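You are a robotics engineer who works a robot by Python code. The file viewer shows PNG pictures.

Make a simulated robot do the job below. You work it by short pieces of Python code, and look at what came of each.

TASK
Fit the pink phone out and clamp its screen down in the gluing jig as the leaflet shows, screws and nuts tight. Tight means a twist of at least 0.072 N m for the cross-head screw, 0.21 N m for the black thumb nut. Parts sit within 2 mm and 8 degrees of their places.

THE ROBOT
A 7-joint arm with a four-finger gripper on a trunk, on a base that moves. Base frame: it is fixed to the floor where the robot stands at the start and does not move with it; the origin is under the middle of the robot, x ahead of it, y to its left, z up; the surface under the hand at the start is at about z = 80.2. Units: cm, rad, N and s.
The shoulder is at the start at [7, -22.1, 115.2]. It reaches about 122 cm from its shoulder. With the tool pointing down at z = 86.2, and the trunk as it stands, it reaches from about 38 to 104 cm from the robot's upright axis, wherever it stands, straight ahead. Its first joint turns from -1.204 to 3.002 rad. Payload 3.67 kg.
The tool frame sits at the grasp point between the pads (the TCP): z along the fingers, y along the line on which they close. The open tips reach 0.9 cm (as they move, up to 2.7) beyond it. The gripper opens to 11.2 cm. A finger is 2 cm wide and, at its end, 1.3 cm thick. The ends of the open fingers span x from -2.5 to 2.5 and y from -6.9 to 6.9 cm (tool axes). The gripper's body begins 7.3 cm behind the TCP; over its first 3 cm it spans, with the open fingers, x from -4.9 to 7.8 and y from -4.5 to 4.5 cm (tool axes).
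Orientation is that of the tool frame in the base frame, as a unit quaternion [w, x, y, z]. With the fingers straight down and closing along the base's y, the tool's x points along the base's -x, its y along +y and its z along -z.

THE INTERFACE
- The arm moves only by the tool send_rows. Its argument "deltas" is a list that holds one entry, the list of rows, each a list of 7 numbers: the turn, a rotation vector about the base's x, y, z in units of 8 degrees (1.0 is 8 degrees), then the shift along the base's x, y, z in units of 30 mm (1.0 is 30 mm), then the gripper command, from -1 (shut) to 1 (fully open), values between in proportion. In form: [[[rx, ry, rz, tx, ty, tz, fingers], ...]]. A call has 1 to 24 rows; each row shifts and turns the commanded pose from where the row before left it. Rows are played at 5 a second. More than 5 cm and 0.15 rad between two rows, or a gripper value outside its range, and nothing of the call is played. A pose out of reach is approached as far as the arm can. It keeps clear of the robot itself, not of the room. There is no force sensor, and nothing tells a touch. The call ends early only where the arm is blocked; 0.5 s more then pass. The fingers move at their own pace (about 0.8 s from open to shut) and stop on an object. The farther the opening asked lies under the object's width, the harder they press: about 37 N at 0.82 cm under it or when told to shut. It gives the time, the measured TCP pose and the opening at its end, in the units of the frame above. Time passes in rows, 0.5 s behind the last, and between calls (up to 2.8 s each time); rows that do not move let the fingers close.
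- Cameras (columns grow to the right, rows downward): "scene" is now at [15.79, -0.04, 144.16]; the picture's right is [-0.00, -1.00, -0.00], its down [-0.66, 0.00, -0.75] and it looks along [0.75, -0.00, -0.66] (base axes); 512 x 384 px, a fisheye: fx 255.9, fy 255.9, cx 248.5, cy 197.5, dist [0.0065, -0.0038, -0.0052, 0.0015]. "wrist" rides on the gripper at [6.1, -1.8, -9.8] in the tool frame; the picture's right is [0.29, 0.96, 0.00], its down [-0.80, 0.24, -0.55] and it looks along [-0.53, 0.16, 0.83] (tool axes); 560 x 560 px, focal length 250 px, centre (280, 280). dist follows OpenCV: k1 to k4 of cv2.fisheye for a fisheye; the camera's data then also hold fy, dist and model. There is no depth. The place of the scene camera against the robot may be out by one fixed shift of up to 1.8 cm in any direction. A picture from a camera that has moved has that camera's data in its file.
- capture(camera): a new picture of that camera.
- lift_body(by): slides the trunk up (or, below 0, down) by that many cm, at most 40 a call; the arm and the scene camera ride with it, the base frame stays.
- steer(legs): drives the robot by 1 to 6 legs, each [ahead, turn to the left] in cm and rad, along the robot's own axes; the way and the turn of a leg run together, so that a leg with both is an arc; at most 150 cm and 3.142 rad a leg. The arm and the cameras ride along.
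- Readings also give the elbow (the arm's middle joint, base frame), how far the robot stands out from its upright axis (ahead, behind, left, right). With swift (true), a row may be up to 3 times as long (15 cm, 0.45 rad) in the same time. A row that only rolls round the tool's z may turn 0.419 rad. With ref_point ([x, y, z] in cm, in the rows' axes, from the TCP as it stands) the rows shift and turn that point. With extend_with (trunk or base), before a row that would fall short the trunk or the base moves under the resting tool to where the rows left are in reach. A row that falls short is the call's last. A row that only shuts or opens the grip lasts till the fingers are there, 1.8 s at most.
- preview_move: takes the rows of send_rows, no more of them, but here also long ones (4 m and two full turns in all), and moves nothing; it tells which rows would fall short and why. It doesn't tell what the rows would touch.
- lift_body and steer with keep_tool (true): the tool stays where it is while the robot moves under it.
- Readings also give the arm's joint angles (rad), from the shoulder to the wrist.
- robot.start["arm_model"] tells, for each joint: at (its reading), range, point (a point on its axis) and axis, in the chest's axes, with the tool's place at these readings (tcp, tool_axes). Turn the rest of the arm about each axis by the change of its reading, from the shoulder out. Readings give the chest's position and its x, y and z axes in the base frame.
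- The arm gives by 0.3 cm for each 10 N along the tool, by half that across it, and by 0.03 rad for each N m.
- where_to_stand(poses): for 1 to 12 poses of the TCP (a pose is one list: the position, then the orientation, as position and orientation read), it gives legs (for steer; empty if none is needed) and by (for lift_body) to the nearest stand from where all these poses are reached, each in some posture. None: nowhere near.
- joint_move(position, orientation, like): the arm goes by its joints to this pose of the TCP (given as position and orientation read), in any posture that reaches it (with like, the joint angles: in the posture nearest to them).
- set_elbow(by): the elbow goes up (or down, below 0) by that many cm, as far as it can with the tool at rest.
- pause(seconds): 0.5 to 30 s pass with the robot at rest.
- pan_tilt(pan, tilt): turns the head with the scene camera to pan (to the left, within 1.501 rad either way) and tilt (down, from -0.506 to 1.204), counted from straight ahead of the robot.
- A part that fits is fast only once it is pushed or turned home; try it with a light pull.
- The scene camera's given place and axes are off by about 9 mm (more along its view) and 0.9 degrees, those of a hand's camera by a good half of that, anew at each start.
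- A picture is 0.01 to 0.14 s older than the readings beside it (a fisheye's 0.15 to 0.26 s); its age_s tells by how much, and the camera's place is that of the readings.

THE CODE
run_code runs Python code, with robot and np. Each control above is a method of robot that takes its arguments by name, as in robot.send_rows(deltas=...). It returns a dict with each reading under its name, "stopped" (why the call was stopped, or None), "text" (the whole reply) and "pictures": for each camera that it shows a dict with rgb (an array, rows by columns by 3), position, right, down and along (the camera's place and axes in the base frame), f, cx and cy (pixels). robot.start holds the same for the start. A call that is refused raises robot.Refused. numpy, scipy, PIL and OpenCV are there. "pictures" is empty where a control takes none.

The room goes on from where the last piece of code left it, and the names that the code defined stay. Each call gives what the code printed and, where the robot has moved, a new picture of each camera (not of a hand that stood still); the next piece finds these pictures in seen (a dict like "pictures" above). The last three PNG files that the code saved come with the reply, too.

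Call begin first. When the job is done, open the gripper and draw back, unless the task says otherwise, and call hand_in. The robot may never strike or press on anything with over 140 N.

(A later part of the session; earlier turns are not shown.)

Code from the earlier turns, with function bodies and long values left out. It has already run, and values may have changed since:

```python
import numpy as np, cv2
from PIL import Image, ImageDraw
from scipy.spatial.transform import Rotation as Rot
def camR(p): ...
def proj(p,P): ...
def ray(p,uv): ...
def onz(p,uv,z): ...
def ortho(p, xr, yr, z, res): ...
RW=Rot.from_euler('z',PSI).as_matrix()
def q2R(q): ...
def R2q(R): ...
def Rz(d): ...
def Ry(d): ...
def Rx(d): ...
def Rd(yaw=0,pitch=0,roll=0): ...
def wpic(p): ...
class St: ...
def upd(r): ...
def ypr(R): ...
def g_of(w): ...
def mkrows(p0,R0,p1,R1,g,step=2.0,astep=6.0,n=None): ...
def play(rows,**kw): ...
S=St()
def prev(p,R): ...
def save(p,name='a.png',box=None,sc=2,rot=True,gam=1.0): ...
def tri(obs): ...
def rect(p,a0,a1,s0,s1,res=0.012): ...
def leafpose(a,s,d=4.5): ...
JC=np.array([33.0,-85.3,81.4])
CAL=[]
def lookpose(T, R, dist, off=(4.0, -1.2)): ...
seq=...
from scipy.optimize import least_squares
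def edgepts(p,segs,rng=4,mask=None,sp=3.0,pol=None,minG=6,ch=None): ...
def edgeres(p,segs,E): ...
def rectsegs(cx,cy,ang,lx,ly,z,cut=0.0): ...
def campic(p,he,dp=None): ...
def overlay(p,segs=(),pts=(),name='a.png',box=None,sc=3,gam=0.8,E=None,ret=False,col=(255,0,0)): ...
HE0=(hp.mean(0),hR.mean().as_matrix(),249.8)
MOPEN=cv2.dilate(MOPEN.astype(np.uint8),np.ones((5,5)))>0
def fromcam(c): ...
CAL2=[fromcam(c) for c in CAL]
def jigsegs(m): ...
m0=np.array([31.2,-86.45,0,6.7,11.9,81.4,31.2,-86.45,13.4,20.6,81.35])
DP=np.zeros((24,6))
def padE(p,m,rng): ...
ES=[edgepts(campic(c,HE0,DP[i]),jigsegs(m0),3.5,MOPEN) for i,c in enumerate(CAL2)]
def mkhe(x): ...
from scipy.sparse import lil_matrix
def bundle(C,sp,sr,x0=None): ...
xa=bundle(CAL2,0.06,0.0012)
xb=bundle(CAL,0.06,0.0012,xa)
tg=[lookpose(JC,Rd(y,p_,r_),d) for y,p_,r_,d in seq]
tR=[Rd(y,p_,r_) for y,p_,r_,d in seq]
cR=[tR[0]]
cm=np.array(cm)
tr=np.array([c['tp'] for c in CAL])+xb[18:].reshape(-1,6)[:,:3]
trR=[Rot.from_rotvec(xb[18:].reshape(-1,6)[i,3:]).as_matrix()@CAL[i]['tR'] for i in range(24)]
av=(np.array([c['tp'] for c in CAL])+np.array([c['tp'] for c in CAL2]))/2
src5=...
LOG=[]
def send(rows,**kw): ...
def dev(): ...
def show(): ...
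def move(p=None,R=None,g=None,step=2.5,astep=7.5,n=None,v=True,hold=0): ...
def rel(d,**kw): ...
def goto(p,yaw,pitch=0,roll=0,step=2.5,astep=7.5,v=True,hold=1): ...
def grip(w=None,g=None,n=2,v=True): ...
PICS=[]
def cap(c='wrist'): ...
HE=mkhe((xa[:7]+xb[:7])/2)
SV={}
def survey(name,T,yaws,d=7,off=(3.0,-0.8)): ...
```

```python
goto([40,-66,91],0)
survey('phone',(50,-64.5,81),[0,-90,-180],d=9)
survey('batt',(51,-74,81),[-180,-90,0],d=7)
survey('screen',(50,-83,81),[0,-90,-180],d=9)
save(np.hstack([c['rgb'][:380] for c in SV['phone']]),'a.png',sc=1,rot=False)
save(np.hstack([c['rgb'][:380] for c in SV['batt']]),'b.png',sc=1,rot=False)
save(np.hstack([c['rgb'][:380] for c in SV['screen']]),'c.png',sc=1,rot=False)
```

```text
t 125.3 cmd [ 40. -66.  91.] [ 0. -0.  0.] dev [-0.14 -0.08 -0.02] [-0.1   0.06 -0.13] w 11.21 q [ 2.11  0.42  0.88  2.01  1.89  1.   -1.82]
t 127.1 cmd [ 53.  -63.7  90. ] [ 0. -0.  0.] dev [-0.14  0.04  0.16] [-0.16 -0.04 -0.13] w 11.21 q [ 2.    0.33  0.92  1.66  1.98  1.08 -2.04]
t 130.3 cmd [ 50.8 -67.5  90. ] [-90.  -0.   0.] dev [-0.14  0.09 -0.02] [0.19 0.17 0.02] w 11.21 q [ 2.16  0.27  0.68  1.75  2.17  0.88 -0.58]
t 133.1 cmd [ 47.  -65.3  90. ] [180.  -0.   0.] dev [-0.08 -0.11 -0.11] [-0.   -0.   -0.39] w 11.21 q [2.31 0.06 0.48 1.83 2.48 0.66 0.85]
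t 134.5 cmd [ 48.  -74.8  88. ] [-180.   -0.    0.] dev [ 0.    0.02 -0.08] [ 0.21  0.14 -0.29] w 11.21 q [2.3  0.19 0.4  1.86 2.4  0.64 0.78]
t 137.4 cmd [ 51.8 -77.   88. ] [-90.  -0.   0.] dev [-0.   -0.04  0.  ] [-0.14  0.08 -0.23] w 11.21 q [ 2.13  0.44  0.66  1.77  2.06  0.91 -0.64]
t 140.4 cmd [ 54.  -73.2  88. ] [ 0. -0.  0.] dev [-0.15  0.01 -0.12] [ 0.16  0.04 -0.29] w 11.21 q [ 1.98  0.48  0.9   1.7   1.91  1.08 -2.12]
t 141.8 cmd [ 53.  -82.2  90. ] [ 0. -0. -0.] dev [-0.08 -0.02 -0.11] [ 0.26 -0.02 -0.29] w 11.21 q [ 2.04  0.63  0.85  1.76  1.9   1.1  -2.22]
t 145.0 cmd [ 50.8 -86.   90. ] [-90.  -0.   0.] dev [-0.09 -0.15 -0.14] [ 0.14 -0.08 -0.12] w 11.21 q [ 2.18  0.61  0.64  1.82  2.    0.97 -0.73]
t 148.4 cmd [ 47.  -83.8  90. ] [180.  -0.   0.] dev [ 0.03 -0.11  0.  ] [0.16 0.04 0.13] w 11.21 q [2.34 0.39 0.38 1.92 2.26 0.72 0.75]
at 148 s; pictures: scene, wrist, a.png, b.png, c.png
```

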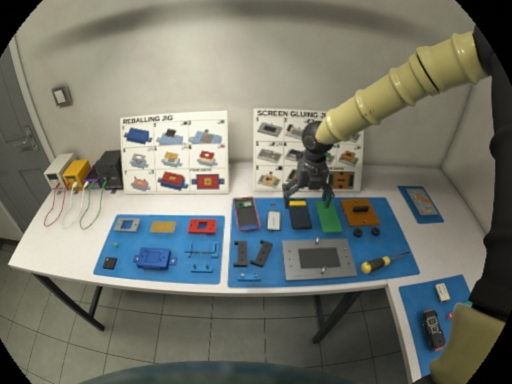

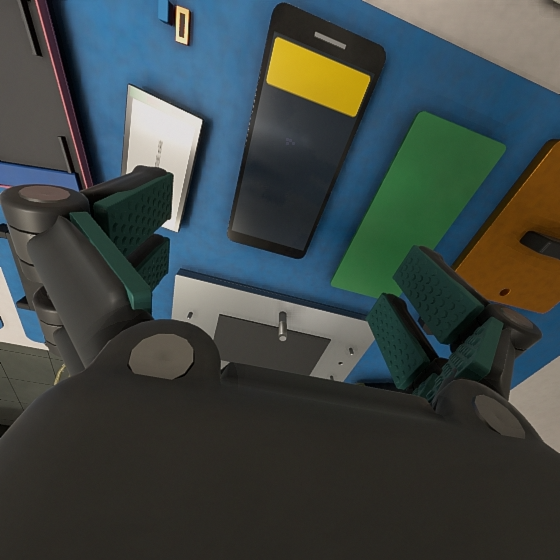

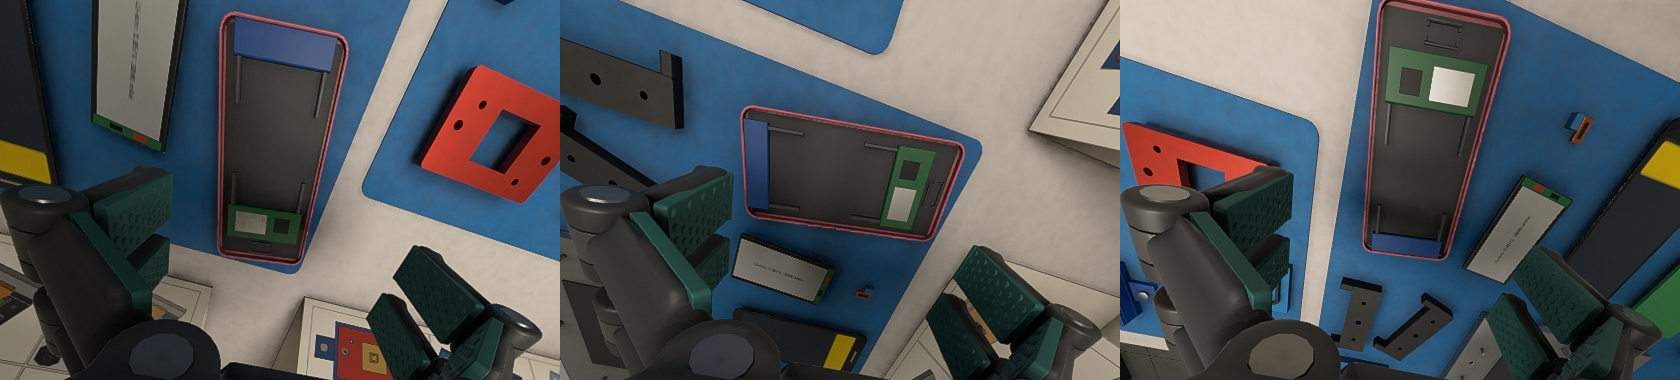

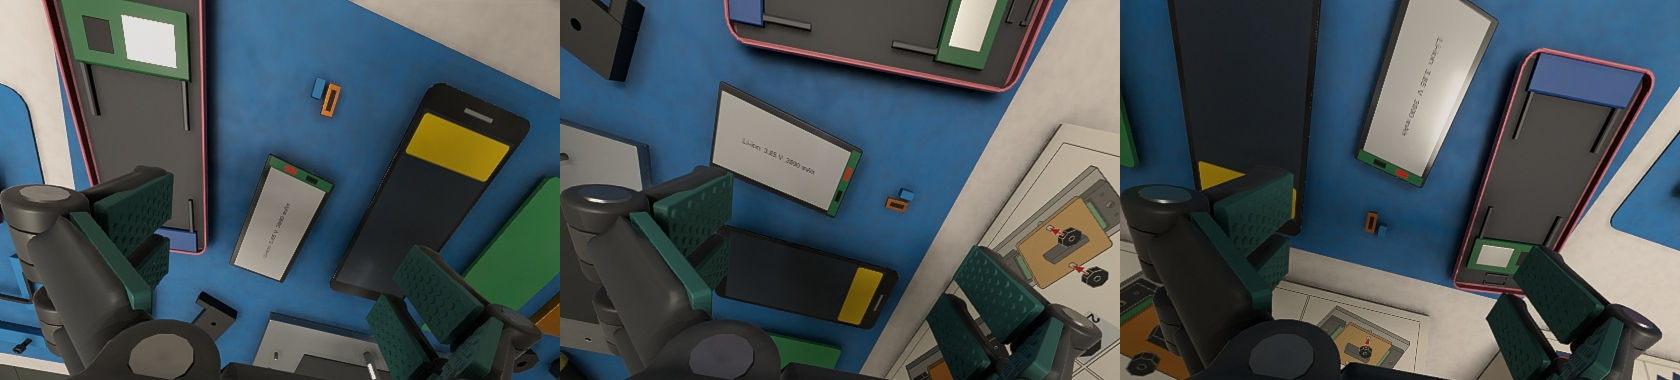

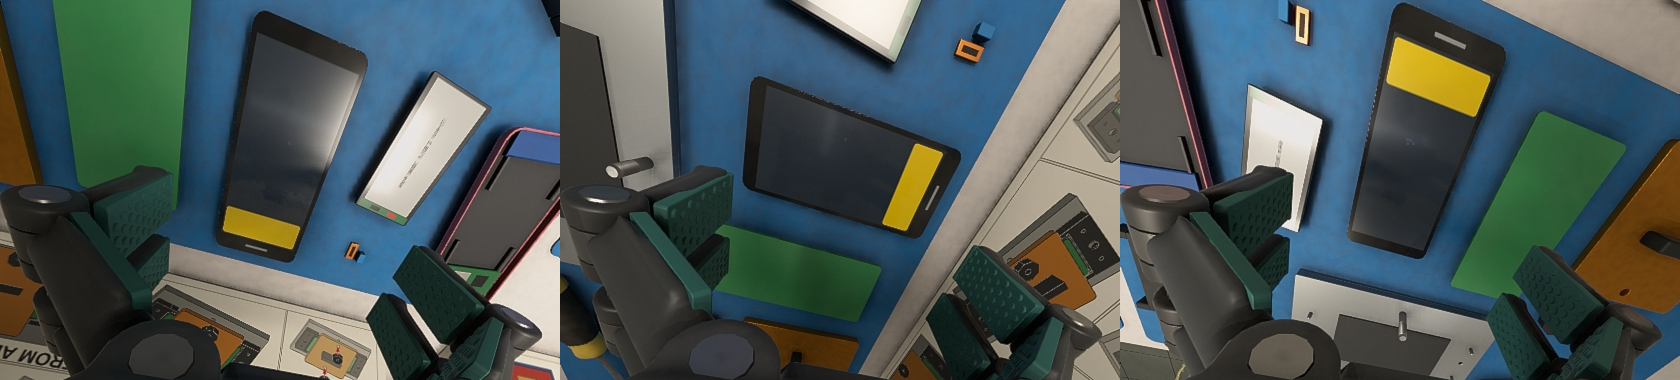

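```python
survey('pad',(49,-93,81),[-180,-90,0],d=9)
survey('plate',(50,-106,82),[0,-90,-180],d=9)
survey('nuts',(41,-105,82),[-180,-90,0],d=7)
survey('driver',(29,-108,82),[0,-90,-180],d=10)
save(np.vstack([np.hstack([c['rgb'][:380] for c in SV[k]]) for k in ('pad','plate')]),'a.png',sc=1,rot=False)
save(np.vstack([np.hstack([c['rgb'][:380] for c in SV[k]]) for k in ('nuts','driver')]),'b.png',sc=1,rot=False)
```

```text
t 150.2 cmd [ 46.  -93.8  90. ] [-180.   -0.    0.] dev [ 0.06 -0.15 -0.15] [ 0.26 -0.02  0.13] w 11.21 q [2.4  0.53 0.28 1.93 2.2  0.74 0.63]
t 153.3 cmd [ 49.8 -96.   90. ] [-90.  -0.   0.] dev [-0.06  0.01 -0.1 ] [ 0.22  0.06 -0.23] w 11.21 q [ 2.25  0.74  0.54  1.83  1.98  0.99 -0.86]
t 156.2 cmd [ 52.  -92.2  90. ] [-0. -0.  0.] dev [0.03 0.02 0.  ] [ 0.2  -0.12 -0.23] w 11.21 q [ 2.1   0.77  0.76  1.78  1.88  1.1  -2.35]
t 157.9 cmd [  53.  -105.2   91. ] [ 0. -0. -0.] dev [-0.22 -0.04 -0.13] [ 0.35 -0.08 -0.29] w 11.21 q [ 2.14  0.93  0.72  1.7   1.87  1.17 -2.57]
t 161.0 cmd [  50.8 -109.    91. ] [-90.  -0.   0.] dev [-0.01  0.01  0.05] [0.08 0.14 0.02] w 11.21 q [ 2.27  0.92  0.53  1.72  1.95  1.1  -1.08]
t 164.1 cmd [  47.  -106.8   91. ] [180.  -0.   0.] dev [ 0.03 -0.01 -0.14] [-0.06 -0.1  -0.13] w 11.21 q [2.42 0.79 0.28 1.84 2.07 0.92 0.5 ]
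t 165.4 cmd [  38.  -105.8   89. ] [-180.   -0.    0.] dev [-0.02 -0.06  0.09] [ 0.04 -0.16 -0.13] w 11.21 q [2.55 0.84 0.15 2.06 1.94 0.84 0.64]
t 168.4 cmd [  41.8 -108.    89. ] [-90.  -0.   0.] dev [-0.06 -0.1  -0.06] [-0.    0.    0.02] w 11.21 q [ 2.43  0.99  0.35  1.95  1.86  1.02 -0.96]
t 171.2 cmd [  44.  -104.2   89. ] [-0. -0.  0.] dev [-0.11 -0.02 -0.04] [ 0.12  0.2  -0.23] w 11.21 q [ 2.29  0.99  0.55  1.93  1.82  1.09 -2.45]
t 173.3 cmd [  32.  -107.2   92. ] [ 0. -0. -0.] dev [-0.01  0.14 -0.09] [ 0.17  0.3  -0.29] w 11.21 q [ 2.58  1.27  0.4   2.19  1.68  1.28 -2.4 ]
t 176.6 cmd [  29.8 -111.    92. ] [-90.  -0.   0.] dev [ 0.03  0.07 -0.11] [-0.19 -0.17  0.02] w 11.21 q [ 2.66  1.45  0.39  2.2   1.6   1.44 -0.89]
t 179.5 cmd [  26.  -108.8   92. ] [180.  -0.   0.] dev [ 0.03  0.   -0.13] [-0.02 -0.26 -0.03] w 11.21 q [2.66 1.55 0.45 2.3  1.56 1.53 0.74]
at 180 s; pictures: scene, wrist, a.png, b.png
```

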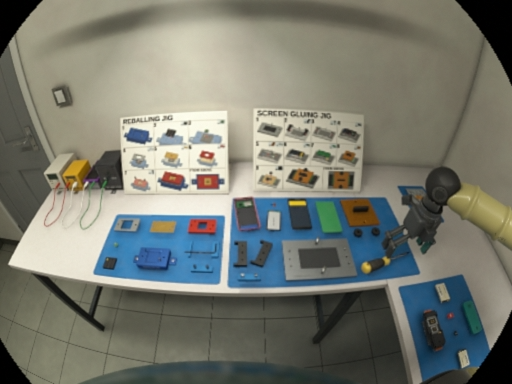

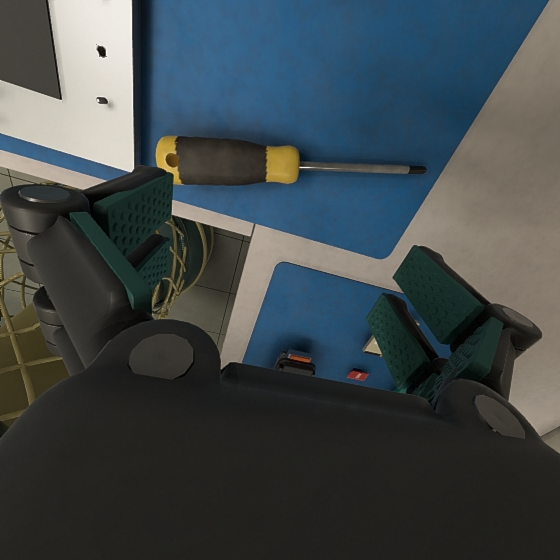

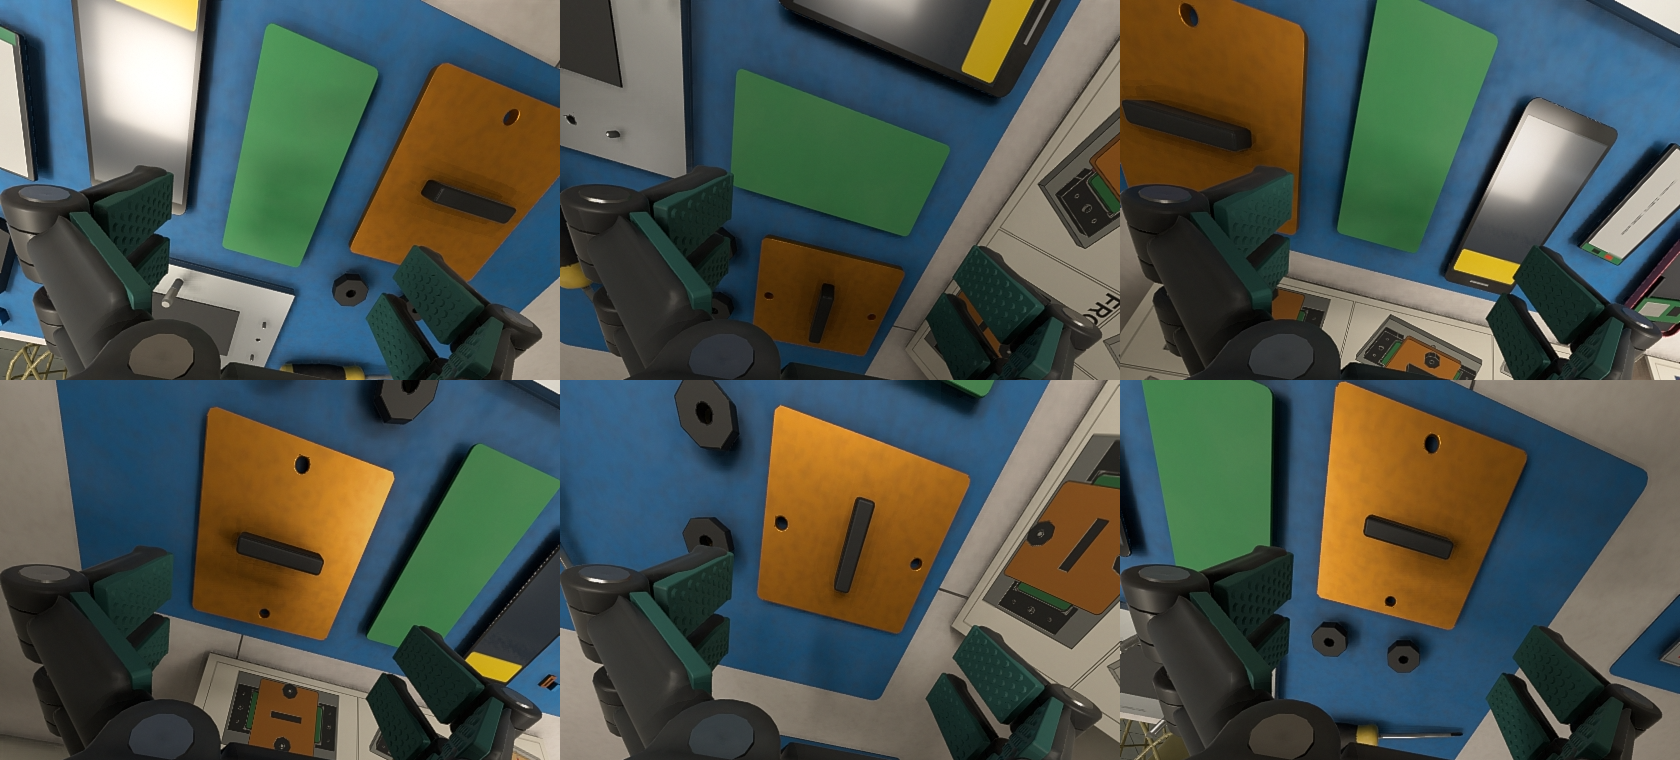

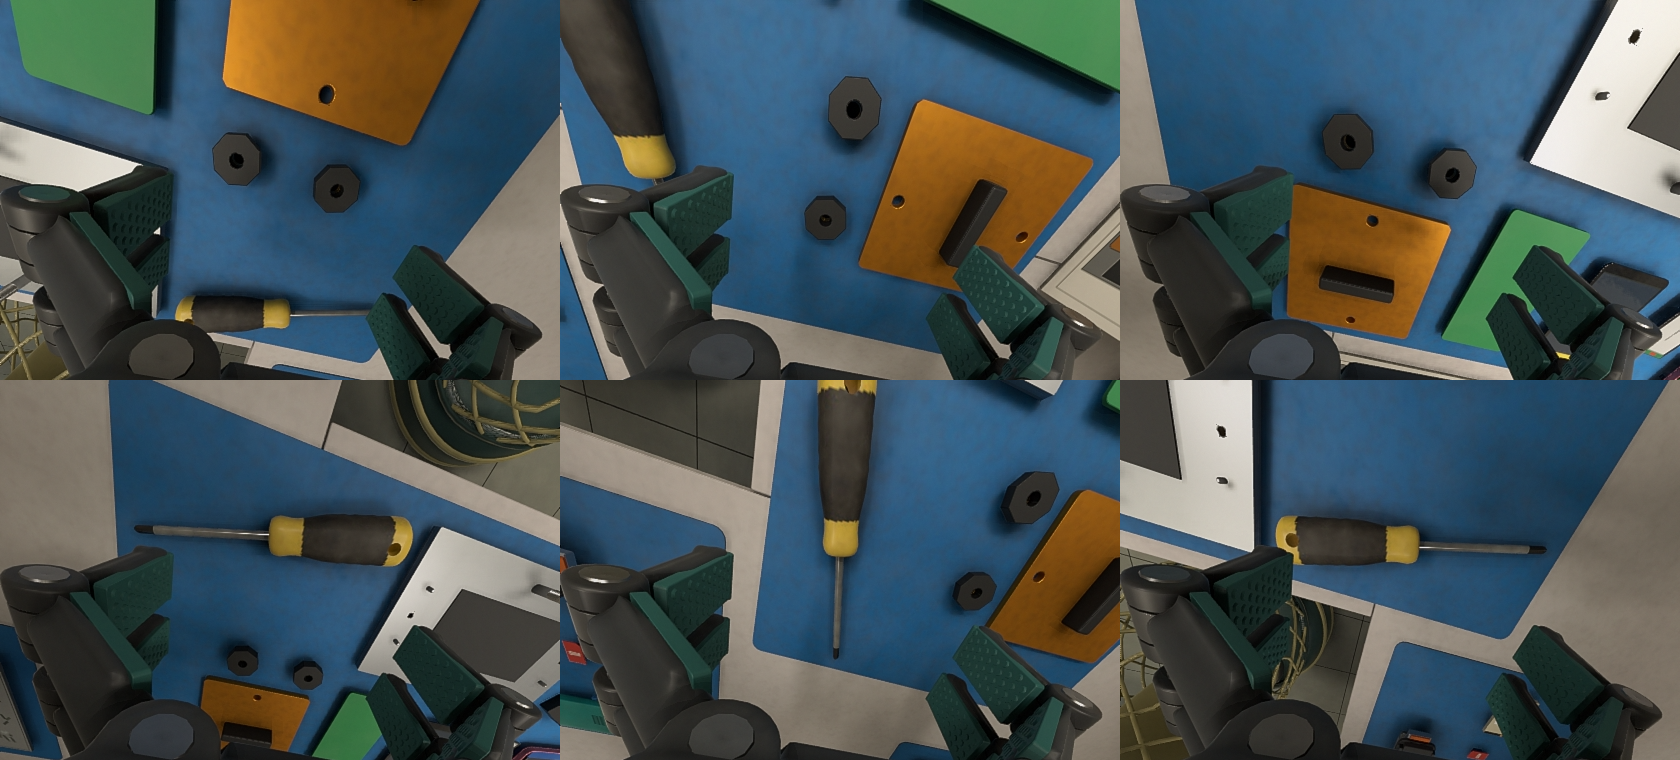

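```python
src6='''
def top(p,c,z,half=(5,5),res=0.02,grid=1.0,gam=0.75,segs=(),pts=(),lab=True):
    """top view at height z; up=+X, left=+Y"""
    xs=c[0]+half[0]-(np.arange(int(2*half[0]/res))+.5)*res; ys=c[1]+half[1]-(np.arange(int(2*half[1]/res))+.5)*res
    X,Y=np.meshgrid(xs,ys,indexing='ij')
    uv=proj(p,np.stack([X,Y,np.full_like(X,z)],-1)).astype(np.float32)
    a=cv2.remap(p['rgb'],uv[...,0]-0.5,uv[...,1]-0.5,cv2.INTER_CUBIC)
    im=Image.fromarray((255*(a/255.)**gam).astype(np.uint8)); d=ImageDraw.Draw(im)
    T=lambda P:((c[1]+half[1]-P[1])/res-.5,(c[0]+half[0]-P[0])/res-.5)
    if grid:
        gx=np.arange(np.ceil((c[0]-half[0])/grid),(c[0]+half[0])/grid)*grid; gy=np.arange(np.ceil((c[1]-half[1])/grid),(c[1]+half[1])/grid)*grid
        for x in gx:
            if lab: d.text((2,T((x,0))[1]-5),'%g'%round(x,2),fill=(255,255,0))
            for y in gy:
                u,v=T((x,y)); d.line([(u-2,v),(u+2,v)],fill=(255,0,0)); d.line([(u,v-2),(u,v+2)],fill=(255,0,0))
        for y in gy:
            if lab: d.text((T((0,y))[0]-10,2),'%g'%round(y,2),fill=(255,255,0))
    for s in segs:
        s=np.asarray(s); d.line([T(onz(p,u,z)) for u in proj(p,s)],fill=(255,0,255))
    for P in pts:
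        u,v=T(onz(p,proj(p,np.asarray(P,float)),z)); d.line([(u-6,v),(u+6,v)],fill=(0,255,0)); d.line([(u,v-6),(u,v+6)],fill=(0,255,0))
    return np.array(im)
def sv(a,name='a.png'): Image.fromarray(a).save(name)
'''
open('h6.py','w').write(src6); exec(src6)
sv(np.hstack([top(SV['stops'][1],(31,-67),81.2,(9,8),0.022,2),top(SV['phone'][1],(51,-68),81.4,(9,10),0.022,2)]),'a.png')
sv(np.hstack([top(SV['screen'][1],(51,-83),81.2,(9,6),0.022,2),top(SV['pad'][1],(51,-94),81.2,(9,6),0.022,2),top(SV['plate'][1],(51,-106),81.0,(9,8),0.022,2)]),'b.png')
sv(top(CAL[2],(42,-88),80.4,(22,34),0.05,4),'c.png')
```

```text
at 180 s; pictures: a.png, b.png, c.png
```

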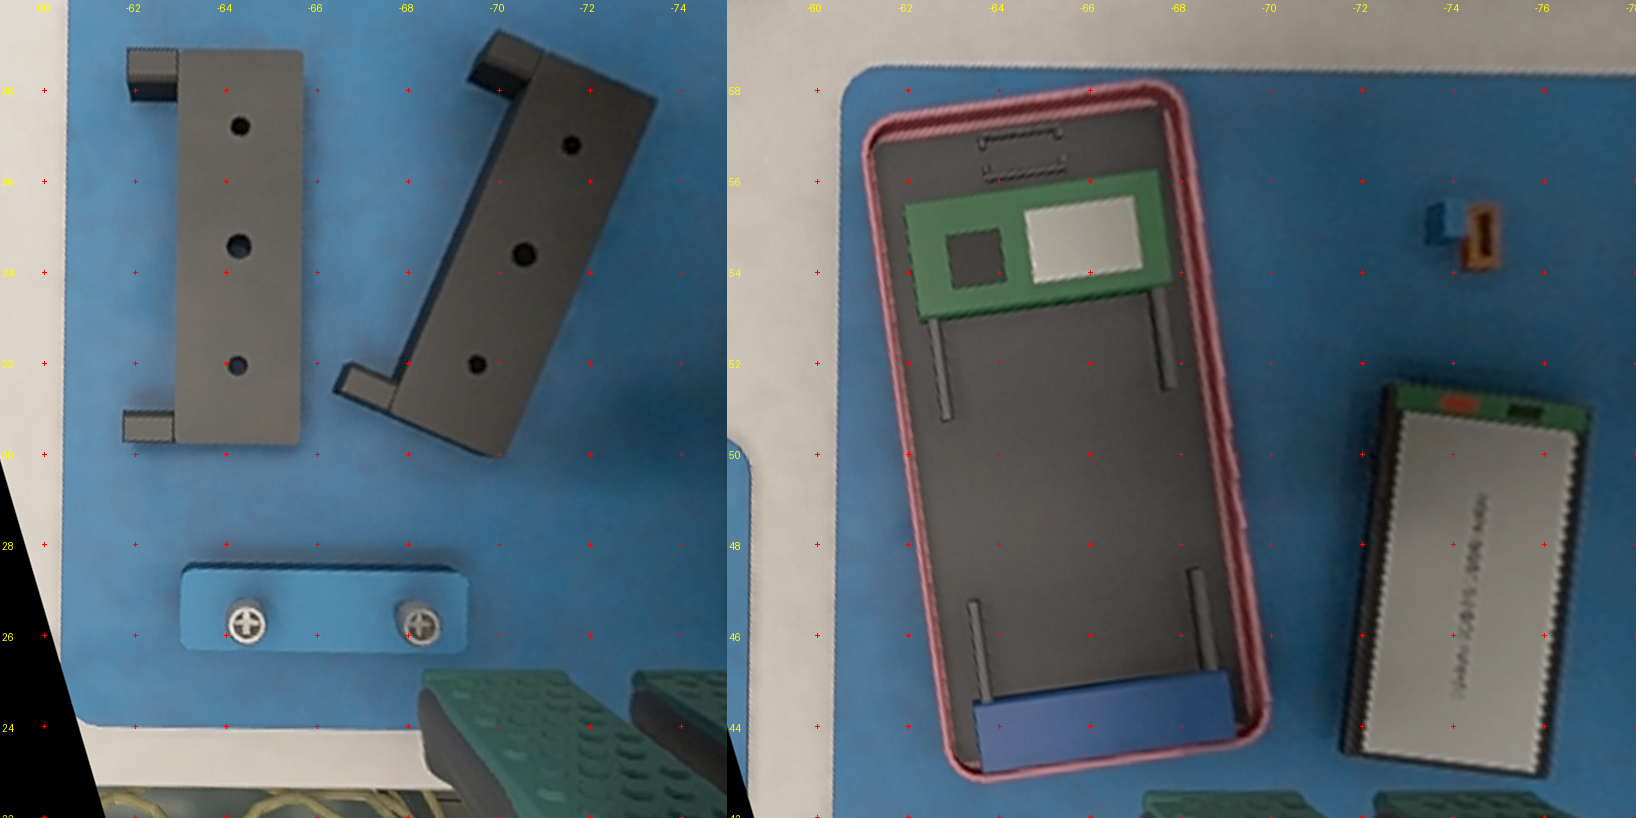

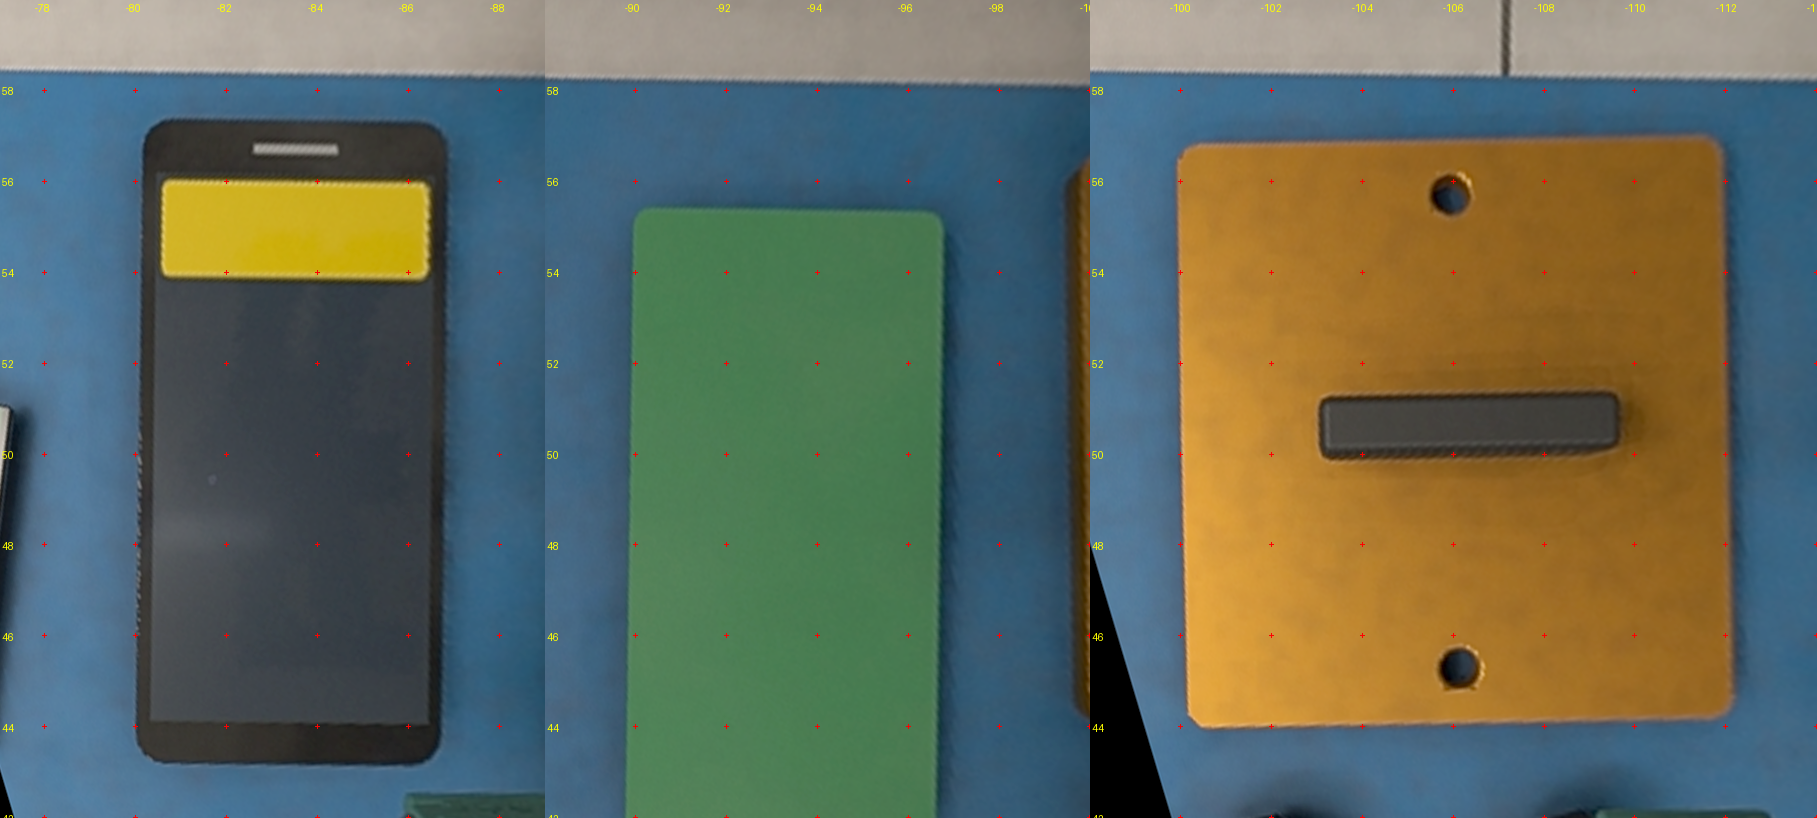

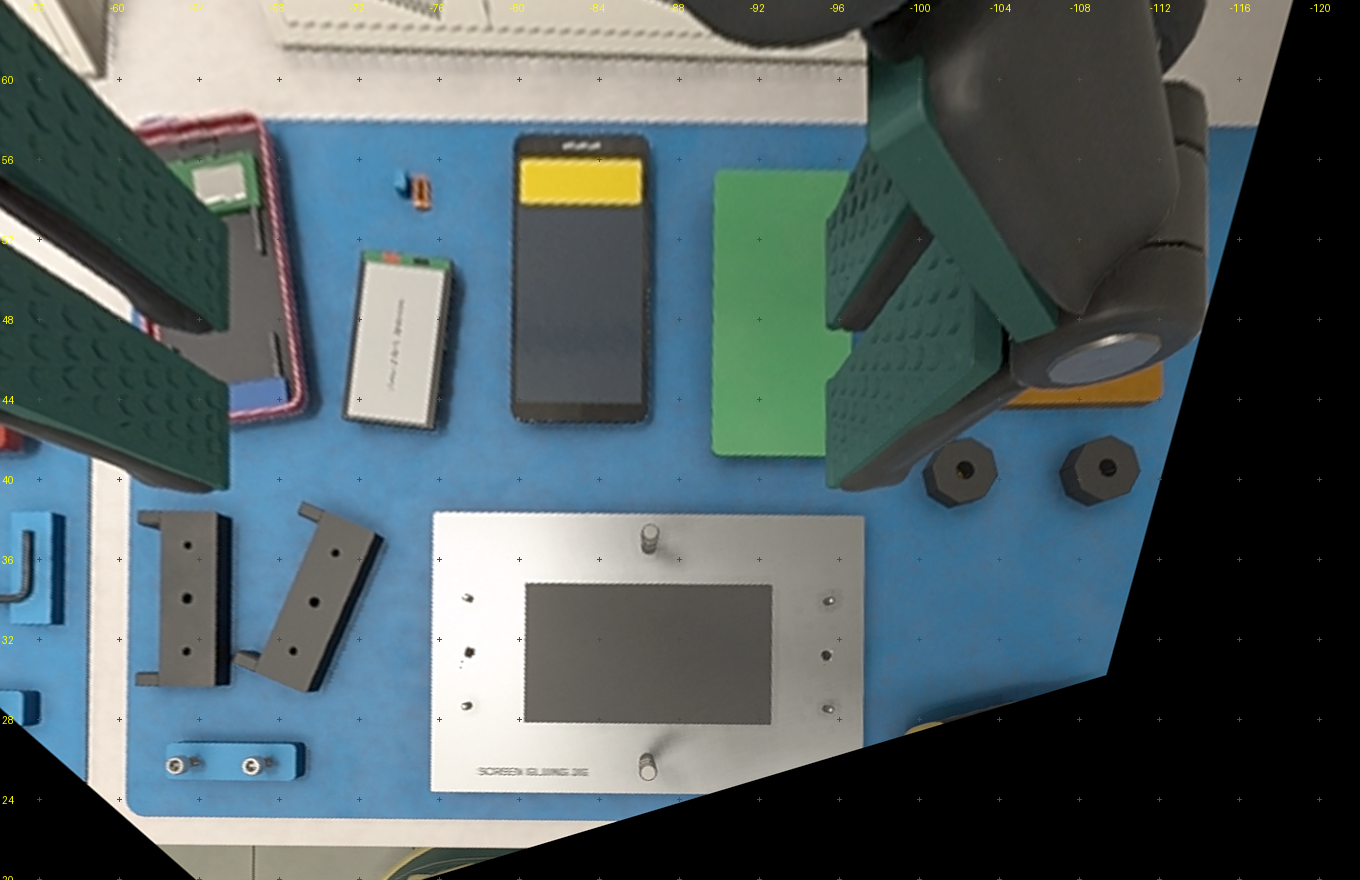

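```python
src7='''
from scipy.sparse import lil_matrix
from scipy.optimize._numdiff import approx_derivative, group_columns
def rectE(p,m,kind,rng,cut,mask,minG=8):
    s=rectsegs(*m,cut); keep=[]
    for i,(a,b) in enumerate(s):
        o=(a+b)/2-np.array([m[0],m[1],m[5]])
        if kind=='flat' or (p['position']-a)@o/np.linalg.norm(o)<-0.1: keep.append(i)
    if not keep: return np.zeros((0,3))
    E=edgepts(p,s[keep],rng,mask,minG=minG)
    if len(E): E[:,0]=np.array(keep)[E[:,0].astype(int)]
    return E
def gbundle(C,M,DPs,hx,rng,fixhe=False,sp=0.045,sr=0.001,maxd=32,verbose=True,mask=None):
    names=list(M); n=len(C); nm=len(names); obs=[]
    for i,c in enumerate(C):
        p=campic(c,mkhe(hx),DPs[i]); o=[]
        for j,k in enumerate(names):
            m,kind,cut=M[k]
            if k!='mat' and np.linalg.norm(p['position']-[m[0],m[1],m[5]])>maxd: continue
            E=rectE(p,m,kind,rng,cut,c.get('mask',MOPEN))
            if len(E)>3: o.append((j,E))
        obs.append(o)
    m0=np.concatenate([M[k][0] for k in names]); x0=np.r_[hx,m0,DPs.ravel()]; o2=7+6*nm
    def f(x):
        he=mkhe(x[:7]); sg=[rectsegs(*x[7+6*j:13+6*j]) for j in range(nm)]; out=[]
        for i,c in enumerate(C):
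            d=x[o2+6*i:o2+6*i+6]; p=campic(c,he,d)
            for j,E in obs[i]:
                r=edgeres(p,sg[j],E)/0.5; out.append(r/(1+(r/1.5)**2)**.5 if rng<3 else r/(1+(r/2)**2)**.25)
            out.append(np.r_[d[:3]/sp,d[3:]/sr]*2)
        out.append((x[7:o2]-m0)/0.5); out.append((x[:7]-hx)*(1e5 if fixhe else 1))
        return np.concatenate(out)
    N=len(f(x0)); J=lil_matrix((N,len(x0)),dtype=np.int8); J[:,:7]=1; k=0
    for i in range(n):
        k0=k
        for j,E in obs[i]: J[k:k+len(E),7+6*j:13+6*j]=1; k+=len(E)
        k+=6; J[k0:k,o2+6*i:o2+6*i+6]=1
    for t in range(6*nm): J[k+t,7+t]=1
    J=J.tocsr(); grp=np.r_[np.arange(7),7+np.tile(np.arange(6),nm),13+np.tile(np.arange(6),n)]
    x=x0.copy(); r=f(x); lam=1e-4
    for it in range(12):
        Jx=approx_derivative(f,x,method='2-point',abs_step=1e-6,sparsity=(J,grp),f0=r); H=(Jx.T@Jx).toarray(); g=Jx.T@r
        for _ in range(8):
            dx=-np.linalg.solve(H+lam*np.diag(np.diag(H))*1e-3,g); r2=f(x+dx)
            if r2@r2<r@r: break
            lam*=10
        gain=r@r-r2@r2
        if gain>0: x=x+dx; r=r2; lam/=10
        if gain<0.5: break
    sd=np.sqrt(np.diag(np.linalg.inv(H)))
    for j,k in enumerate(names): M[k]=(x[7+6*j:13+6*j].copy(),)+M[k][1:]
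    D=x[o2:].reshape(-1,6)
    if verbose:
        print('he',x[:7].round(4),'sd',sd[:7].round(4),'rms',np.sqrt(r@r/N).round(3),N,'pose sd',D.std(0).round(4))
        for j,k in enumerate(names): print(k,M[k][0].round(3),sd[7+6*j:13+6*j].round(3))
    return x[:7],D
'''
open('h7.py','w').write(src7); exec(src7)
M=dict(jigpad=([31.72,-86.66,-.66,6.8,12,81.54],'solid',.3),jig=([31.72,-86.66,-.66,13.6,21,81.41],'solid',.3),
 stopA=([34.57,-64.28,-.6,8.6,2.73,81.3],'solid',.3),stopB=([34.4,-70.55,-23.5,8.6,2.73,81.3],'solid',.3),
 shield=([54.72,-65.85,7.7,1.6,2.4,81.3],'flat',.2),phone=([50.4,-65.5,7.7,14.7,7.15,81.5],'solid',1.2),blab=([47.0,-74.37,-6.4,7.55,3.85,81.2],'flat',.3),
 yellow=([54.94,-83.52,-.6,2.13,5.85,81.2],'flat',.3),screen=([50.26,-83.45,-.6,14.13,6.7,81.2],'solid',1.),green=([48.35,-93.3,-.7,14,6.8,81.2],'solid',.7),plate=([50.5,-106.05,1,12.85,12,81],'solid',.7),
 mat=([40.7,-90.7,-.66,35,60.5,80.4],'solid',1.5))
M={k:(np.array(v[0],float),)+v[1:] for k,v in M.items()}
ALL=[]
for a,b in zip(CAL,CAL2):
    q=dict(a); q['tp']=(a['tp']+b['tp'])/2; q['tR']=Rot.from_matrix([a['tR'],b['tR'],b['tR']]).mean().as_matrix(); ALL.append(q)
ALL+=[c for k in SV for c in SV[k]]
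hx=(xa[:7]+xb[:7])/2; DPs=np.zeros((len(ALL),6))
import time; t0=time.time()
hx,DPs=gbundle(ALL,M,DPs,hx,6,verbose=False)
hx,DPs=gbundle(ALL,M,DPs,hx,3.5,verbose=False)
hx,DPs=gbundle(ALL,M,DPs,hx,2); print(time.time()-t0)
```

```text
he [-0.3334 -0.2168 -0.262  -0.0053 -0.001   0.0027  0.1145] sd [0.0058 0.0042 0.0252 0.0002 0.0002 0.0002 0.0802] rms 0.293 23912 pose sd [0.0379 0.0413 0.0398 0.0004 0.0003 0.0004]
jigpad [ 31.736 -86.669  -0.617   6.777  11.97   81.567] [0.004 0.004 0.017 0.003 0.005 0.024]
jig [ 31.736 -86.662  -0.627  13.591  20.987  81.414] [0.004 0.004 0.014 0.005 0.008 0.024]
stopA [ 34.476 -64.216  -0.602   8.592   2.721  81.386] [0.007 0.006 0.038 0.009 0.004 0.025]
stopB [ 34.289 -70.413 -23.38    8.585   2.711  81.391] [0.005 0.005 0.044 0.007 0.007 0.025]
shield [ 54.626 -65.877   7.994   1.583   2.384  81.546] [0.008 0.008 0.207 0.005 0.007 0.027]
phone [ 50.369 -65.457   7.991  14.489   6.888  81.622] [0.007 0.007 0.033 0.008 0.007 0.026]
blab [ 46.924 -74.413  -6.961   7.528   3.83   81.405] [0.005 0.005 0.033 0.004 0.002 0.025]
yellow [ 54.935 -83.421  -0.562   2.123   5.888  81.222] [0.006 0.006 0.059 0.003 0.006 0.025]
screen [ 50.247 -83.365  -0.589  14.239   6.743  81.185] [0.005 0.005 0.025 0.007 0.006 0.025]
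green [ 48.372 -93.283  -0.685  13.936   6.761  81.379] [0.005 0.005 0.023 0.007 0.005 0.025]
plate [  50.479 -106.041    1.05    12.791   11.982   80.993] [0.007 0.007 0.025 0.007 0.008 0.026]
mat [ 41.034 -90.51   -0.611  35.644  60.43   80.156] [0.004 0.005 0.013 0.009 0.015 0.025]
8.563845872879028
at 180 s; pictures: none, as the robot has not moved
```

```python
HE=mkhe(hx); print(HE)
for i,c in enumerate(ALL):
    q=campic(c,HE,DPs[i]); c.update(q)
import pickle; pickle.dump((HE,HE0,hx,M),open('cal.pk','wb'))
goto([33,-86.5,94],-90)
FG={}
for w in [11.2,9,8,7,6,5,4,3,2,1,0]:
    grip(w,n=3,v=False); FG[w]=cap(); print(w,S.w,S.r['clock'])
save(np.vstack([np.hstack([FG[w]['rgb'][130:430,60:500] for w in ws]) for ws in ([11.2,9,8,7],[6,5,4,3],[2,1,0,0])]),sc=1,rot=False,gam=0.7)
```

```text
(array([  5.74805334,  -2.06607999, -10.08391947]), array([[ 2.85262548e-01, -7.94913574e-01, -5.35478934e-01],
       [ 9.58449248e-01,  2.36260899e-01,  1.59861899e-01],
       [-5.63658972e-04, -5.58831994e-01,  8.29280703e-01]]), np.float64(249.91445759195074))
t 182.6 cmd [ 33.  -86.5  94. ] [-90.  -0.   0.] dev [ 0.04  0.05 -0.14] [-0.09  0.33 -0.23] w 11.21 q [ 2.26  0.88  0.75  2.26  1.76  1.13 -0.41]
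11.2 11.21 183.2
9 9.03 184.4
8 7.96 185.4
7 7.01 186.4
6 6.0 187.4
5 4.98 188.4
4 3.97 189.4
3 3.01 190.4
2 1.96 191.4
1 0.99 192.4
0 0.0 193.4
at 193 s; pictures: scene, wrist, a.png
```

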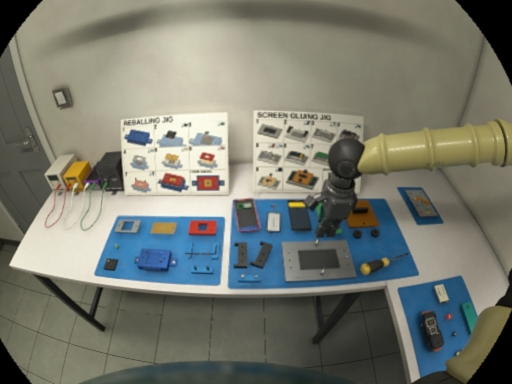

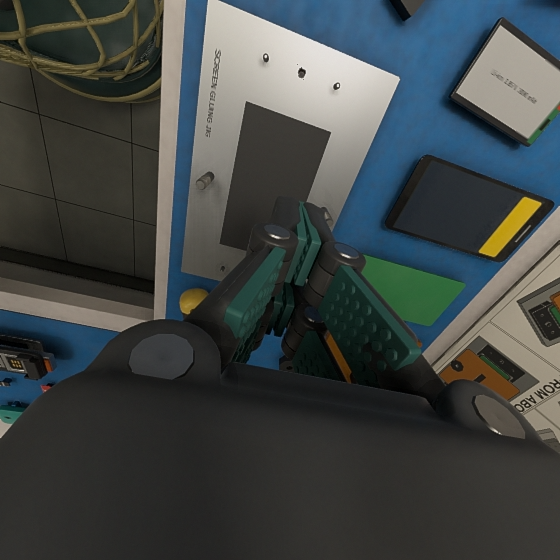

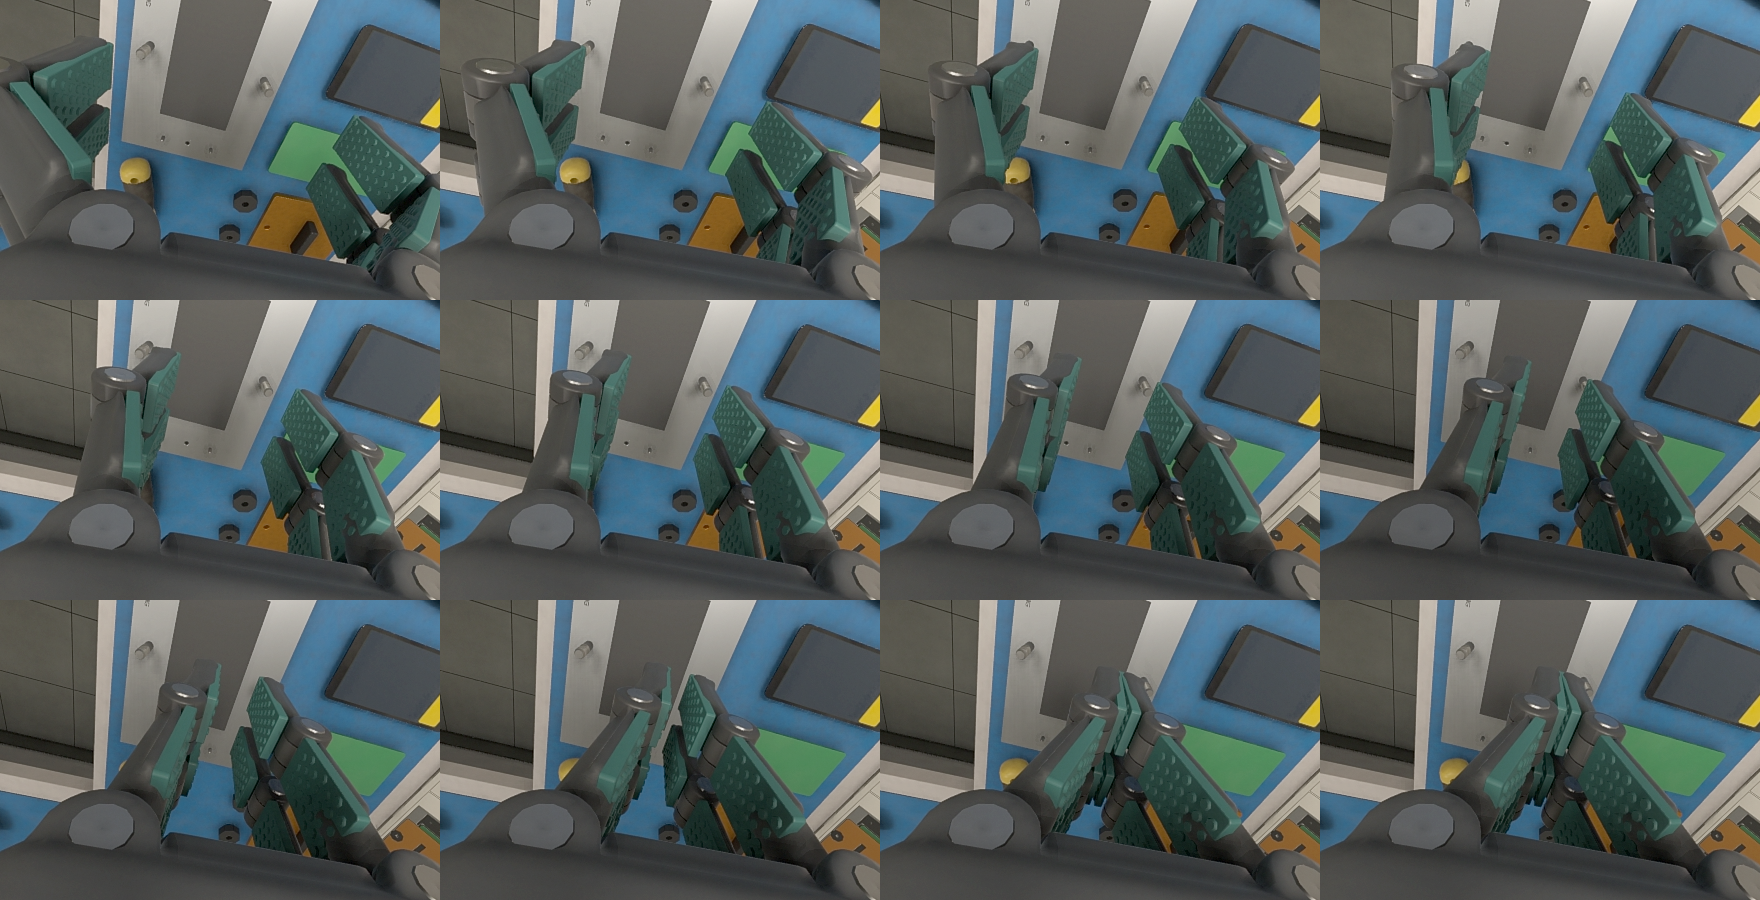

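```python
src8='''
def toolcam(p):
    q=dict(p); q['position']=HE[0]; q['right'],q['down'],q['along']=HE[1].T; q['f']=HE[2]; return q
def plane(p,o,ea,eb,ar,br,res=0.02,grid=1.0,gam=0.7):
    """picture of the plane o+a*ea+b*eb; a to the right, b downward"""
    aa=ar[0]+(np.arange(int((ar[1]-ar[0])/res))+.5)*res; bb=br[0]+(np.arange(int((br[1]-br[0])/res))+.5)*res
    B,A=np.meshgrid(bb,aa,indexing='ij')
    uv=proj(p,np.asarray(o,float)+A[...,None]*np.asarray(ea,float)+B[...,None]*np.asarray(eb,float)).astype(np.float32)
    a=cv2.remap(p['rgb'],uv[...,0]-0.5,uv[...,1]-0.5,cv2.INTER_CUBIC)
    im=Image.fromarray((255*(a/255.)**gam).astype(np.uint8)); d=ImageDraw.Draw(im)
    if grid:
        ga=np.arange(np.ceil(ar[0]/grid),ar[1]/grid)*grid; gb=np.arange(np.ceil(br[0]/grid),br[1]/grid)*grid
        for a_ in ga:
            u=(a_-ar[0])/res-.5; d.text((u-6,2),'%g'%round(a_,2),fill=(255,255,0))
            for b_ in gb:
                v=(b_-br[0])/res-.5; d.line([(u-2,v),(u+2,v)],fill=(255,0,0)); d.line([(u,v-2),(u,v+2)],fill=(255,0,0))
        for b_ in gb: d.text((2,(b_-br[0])/res-5),'%g'%round(b_,2),fill=(255,255,0))
    return np.array(im)
def onplane(p,uv,o,n):
    d=ray(p,uv); c=np.asarray(p['position'],float); n=np.asarray(n,float)
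    return c+d*((np.asarray(o,float)-c)@n)/(d@n)
'''
open('h8.py','w').write(src8); exec(src8)
t=[plane(toolcam(FG[w]),[0,FG[w]['w']/2,0],[1,0,0],[0,0,1],(-3.5,3.5),(-3.5,3.5),0.016,0.5) for w in [11.2,9,8,7,6,4,3,1]]
sv(np.vstack([np.hstack(t[:4]),np.hstack(t[4:])]))
t=[plane(toolcam(FG[w]),[0,-FG[w]['w']/2,0],[1,0,0],[0,0,1],(-3.5,3.5),(-3.5,3.5),0.016,0.5) for w in [11.2,9,8,7]]
sv(np.hstack(t),'b.png')
```

```text
at 193 s; pictures: a.png, b.png
```

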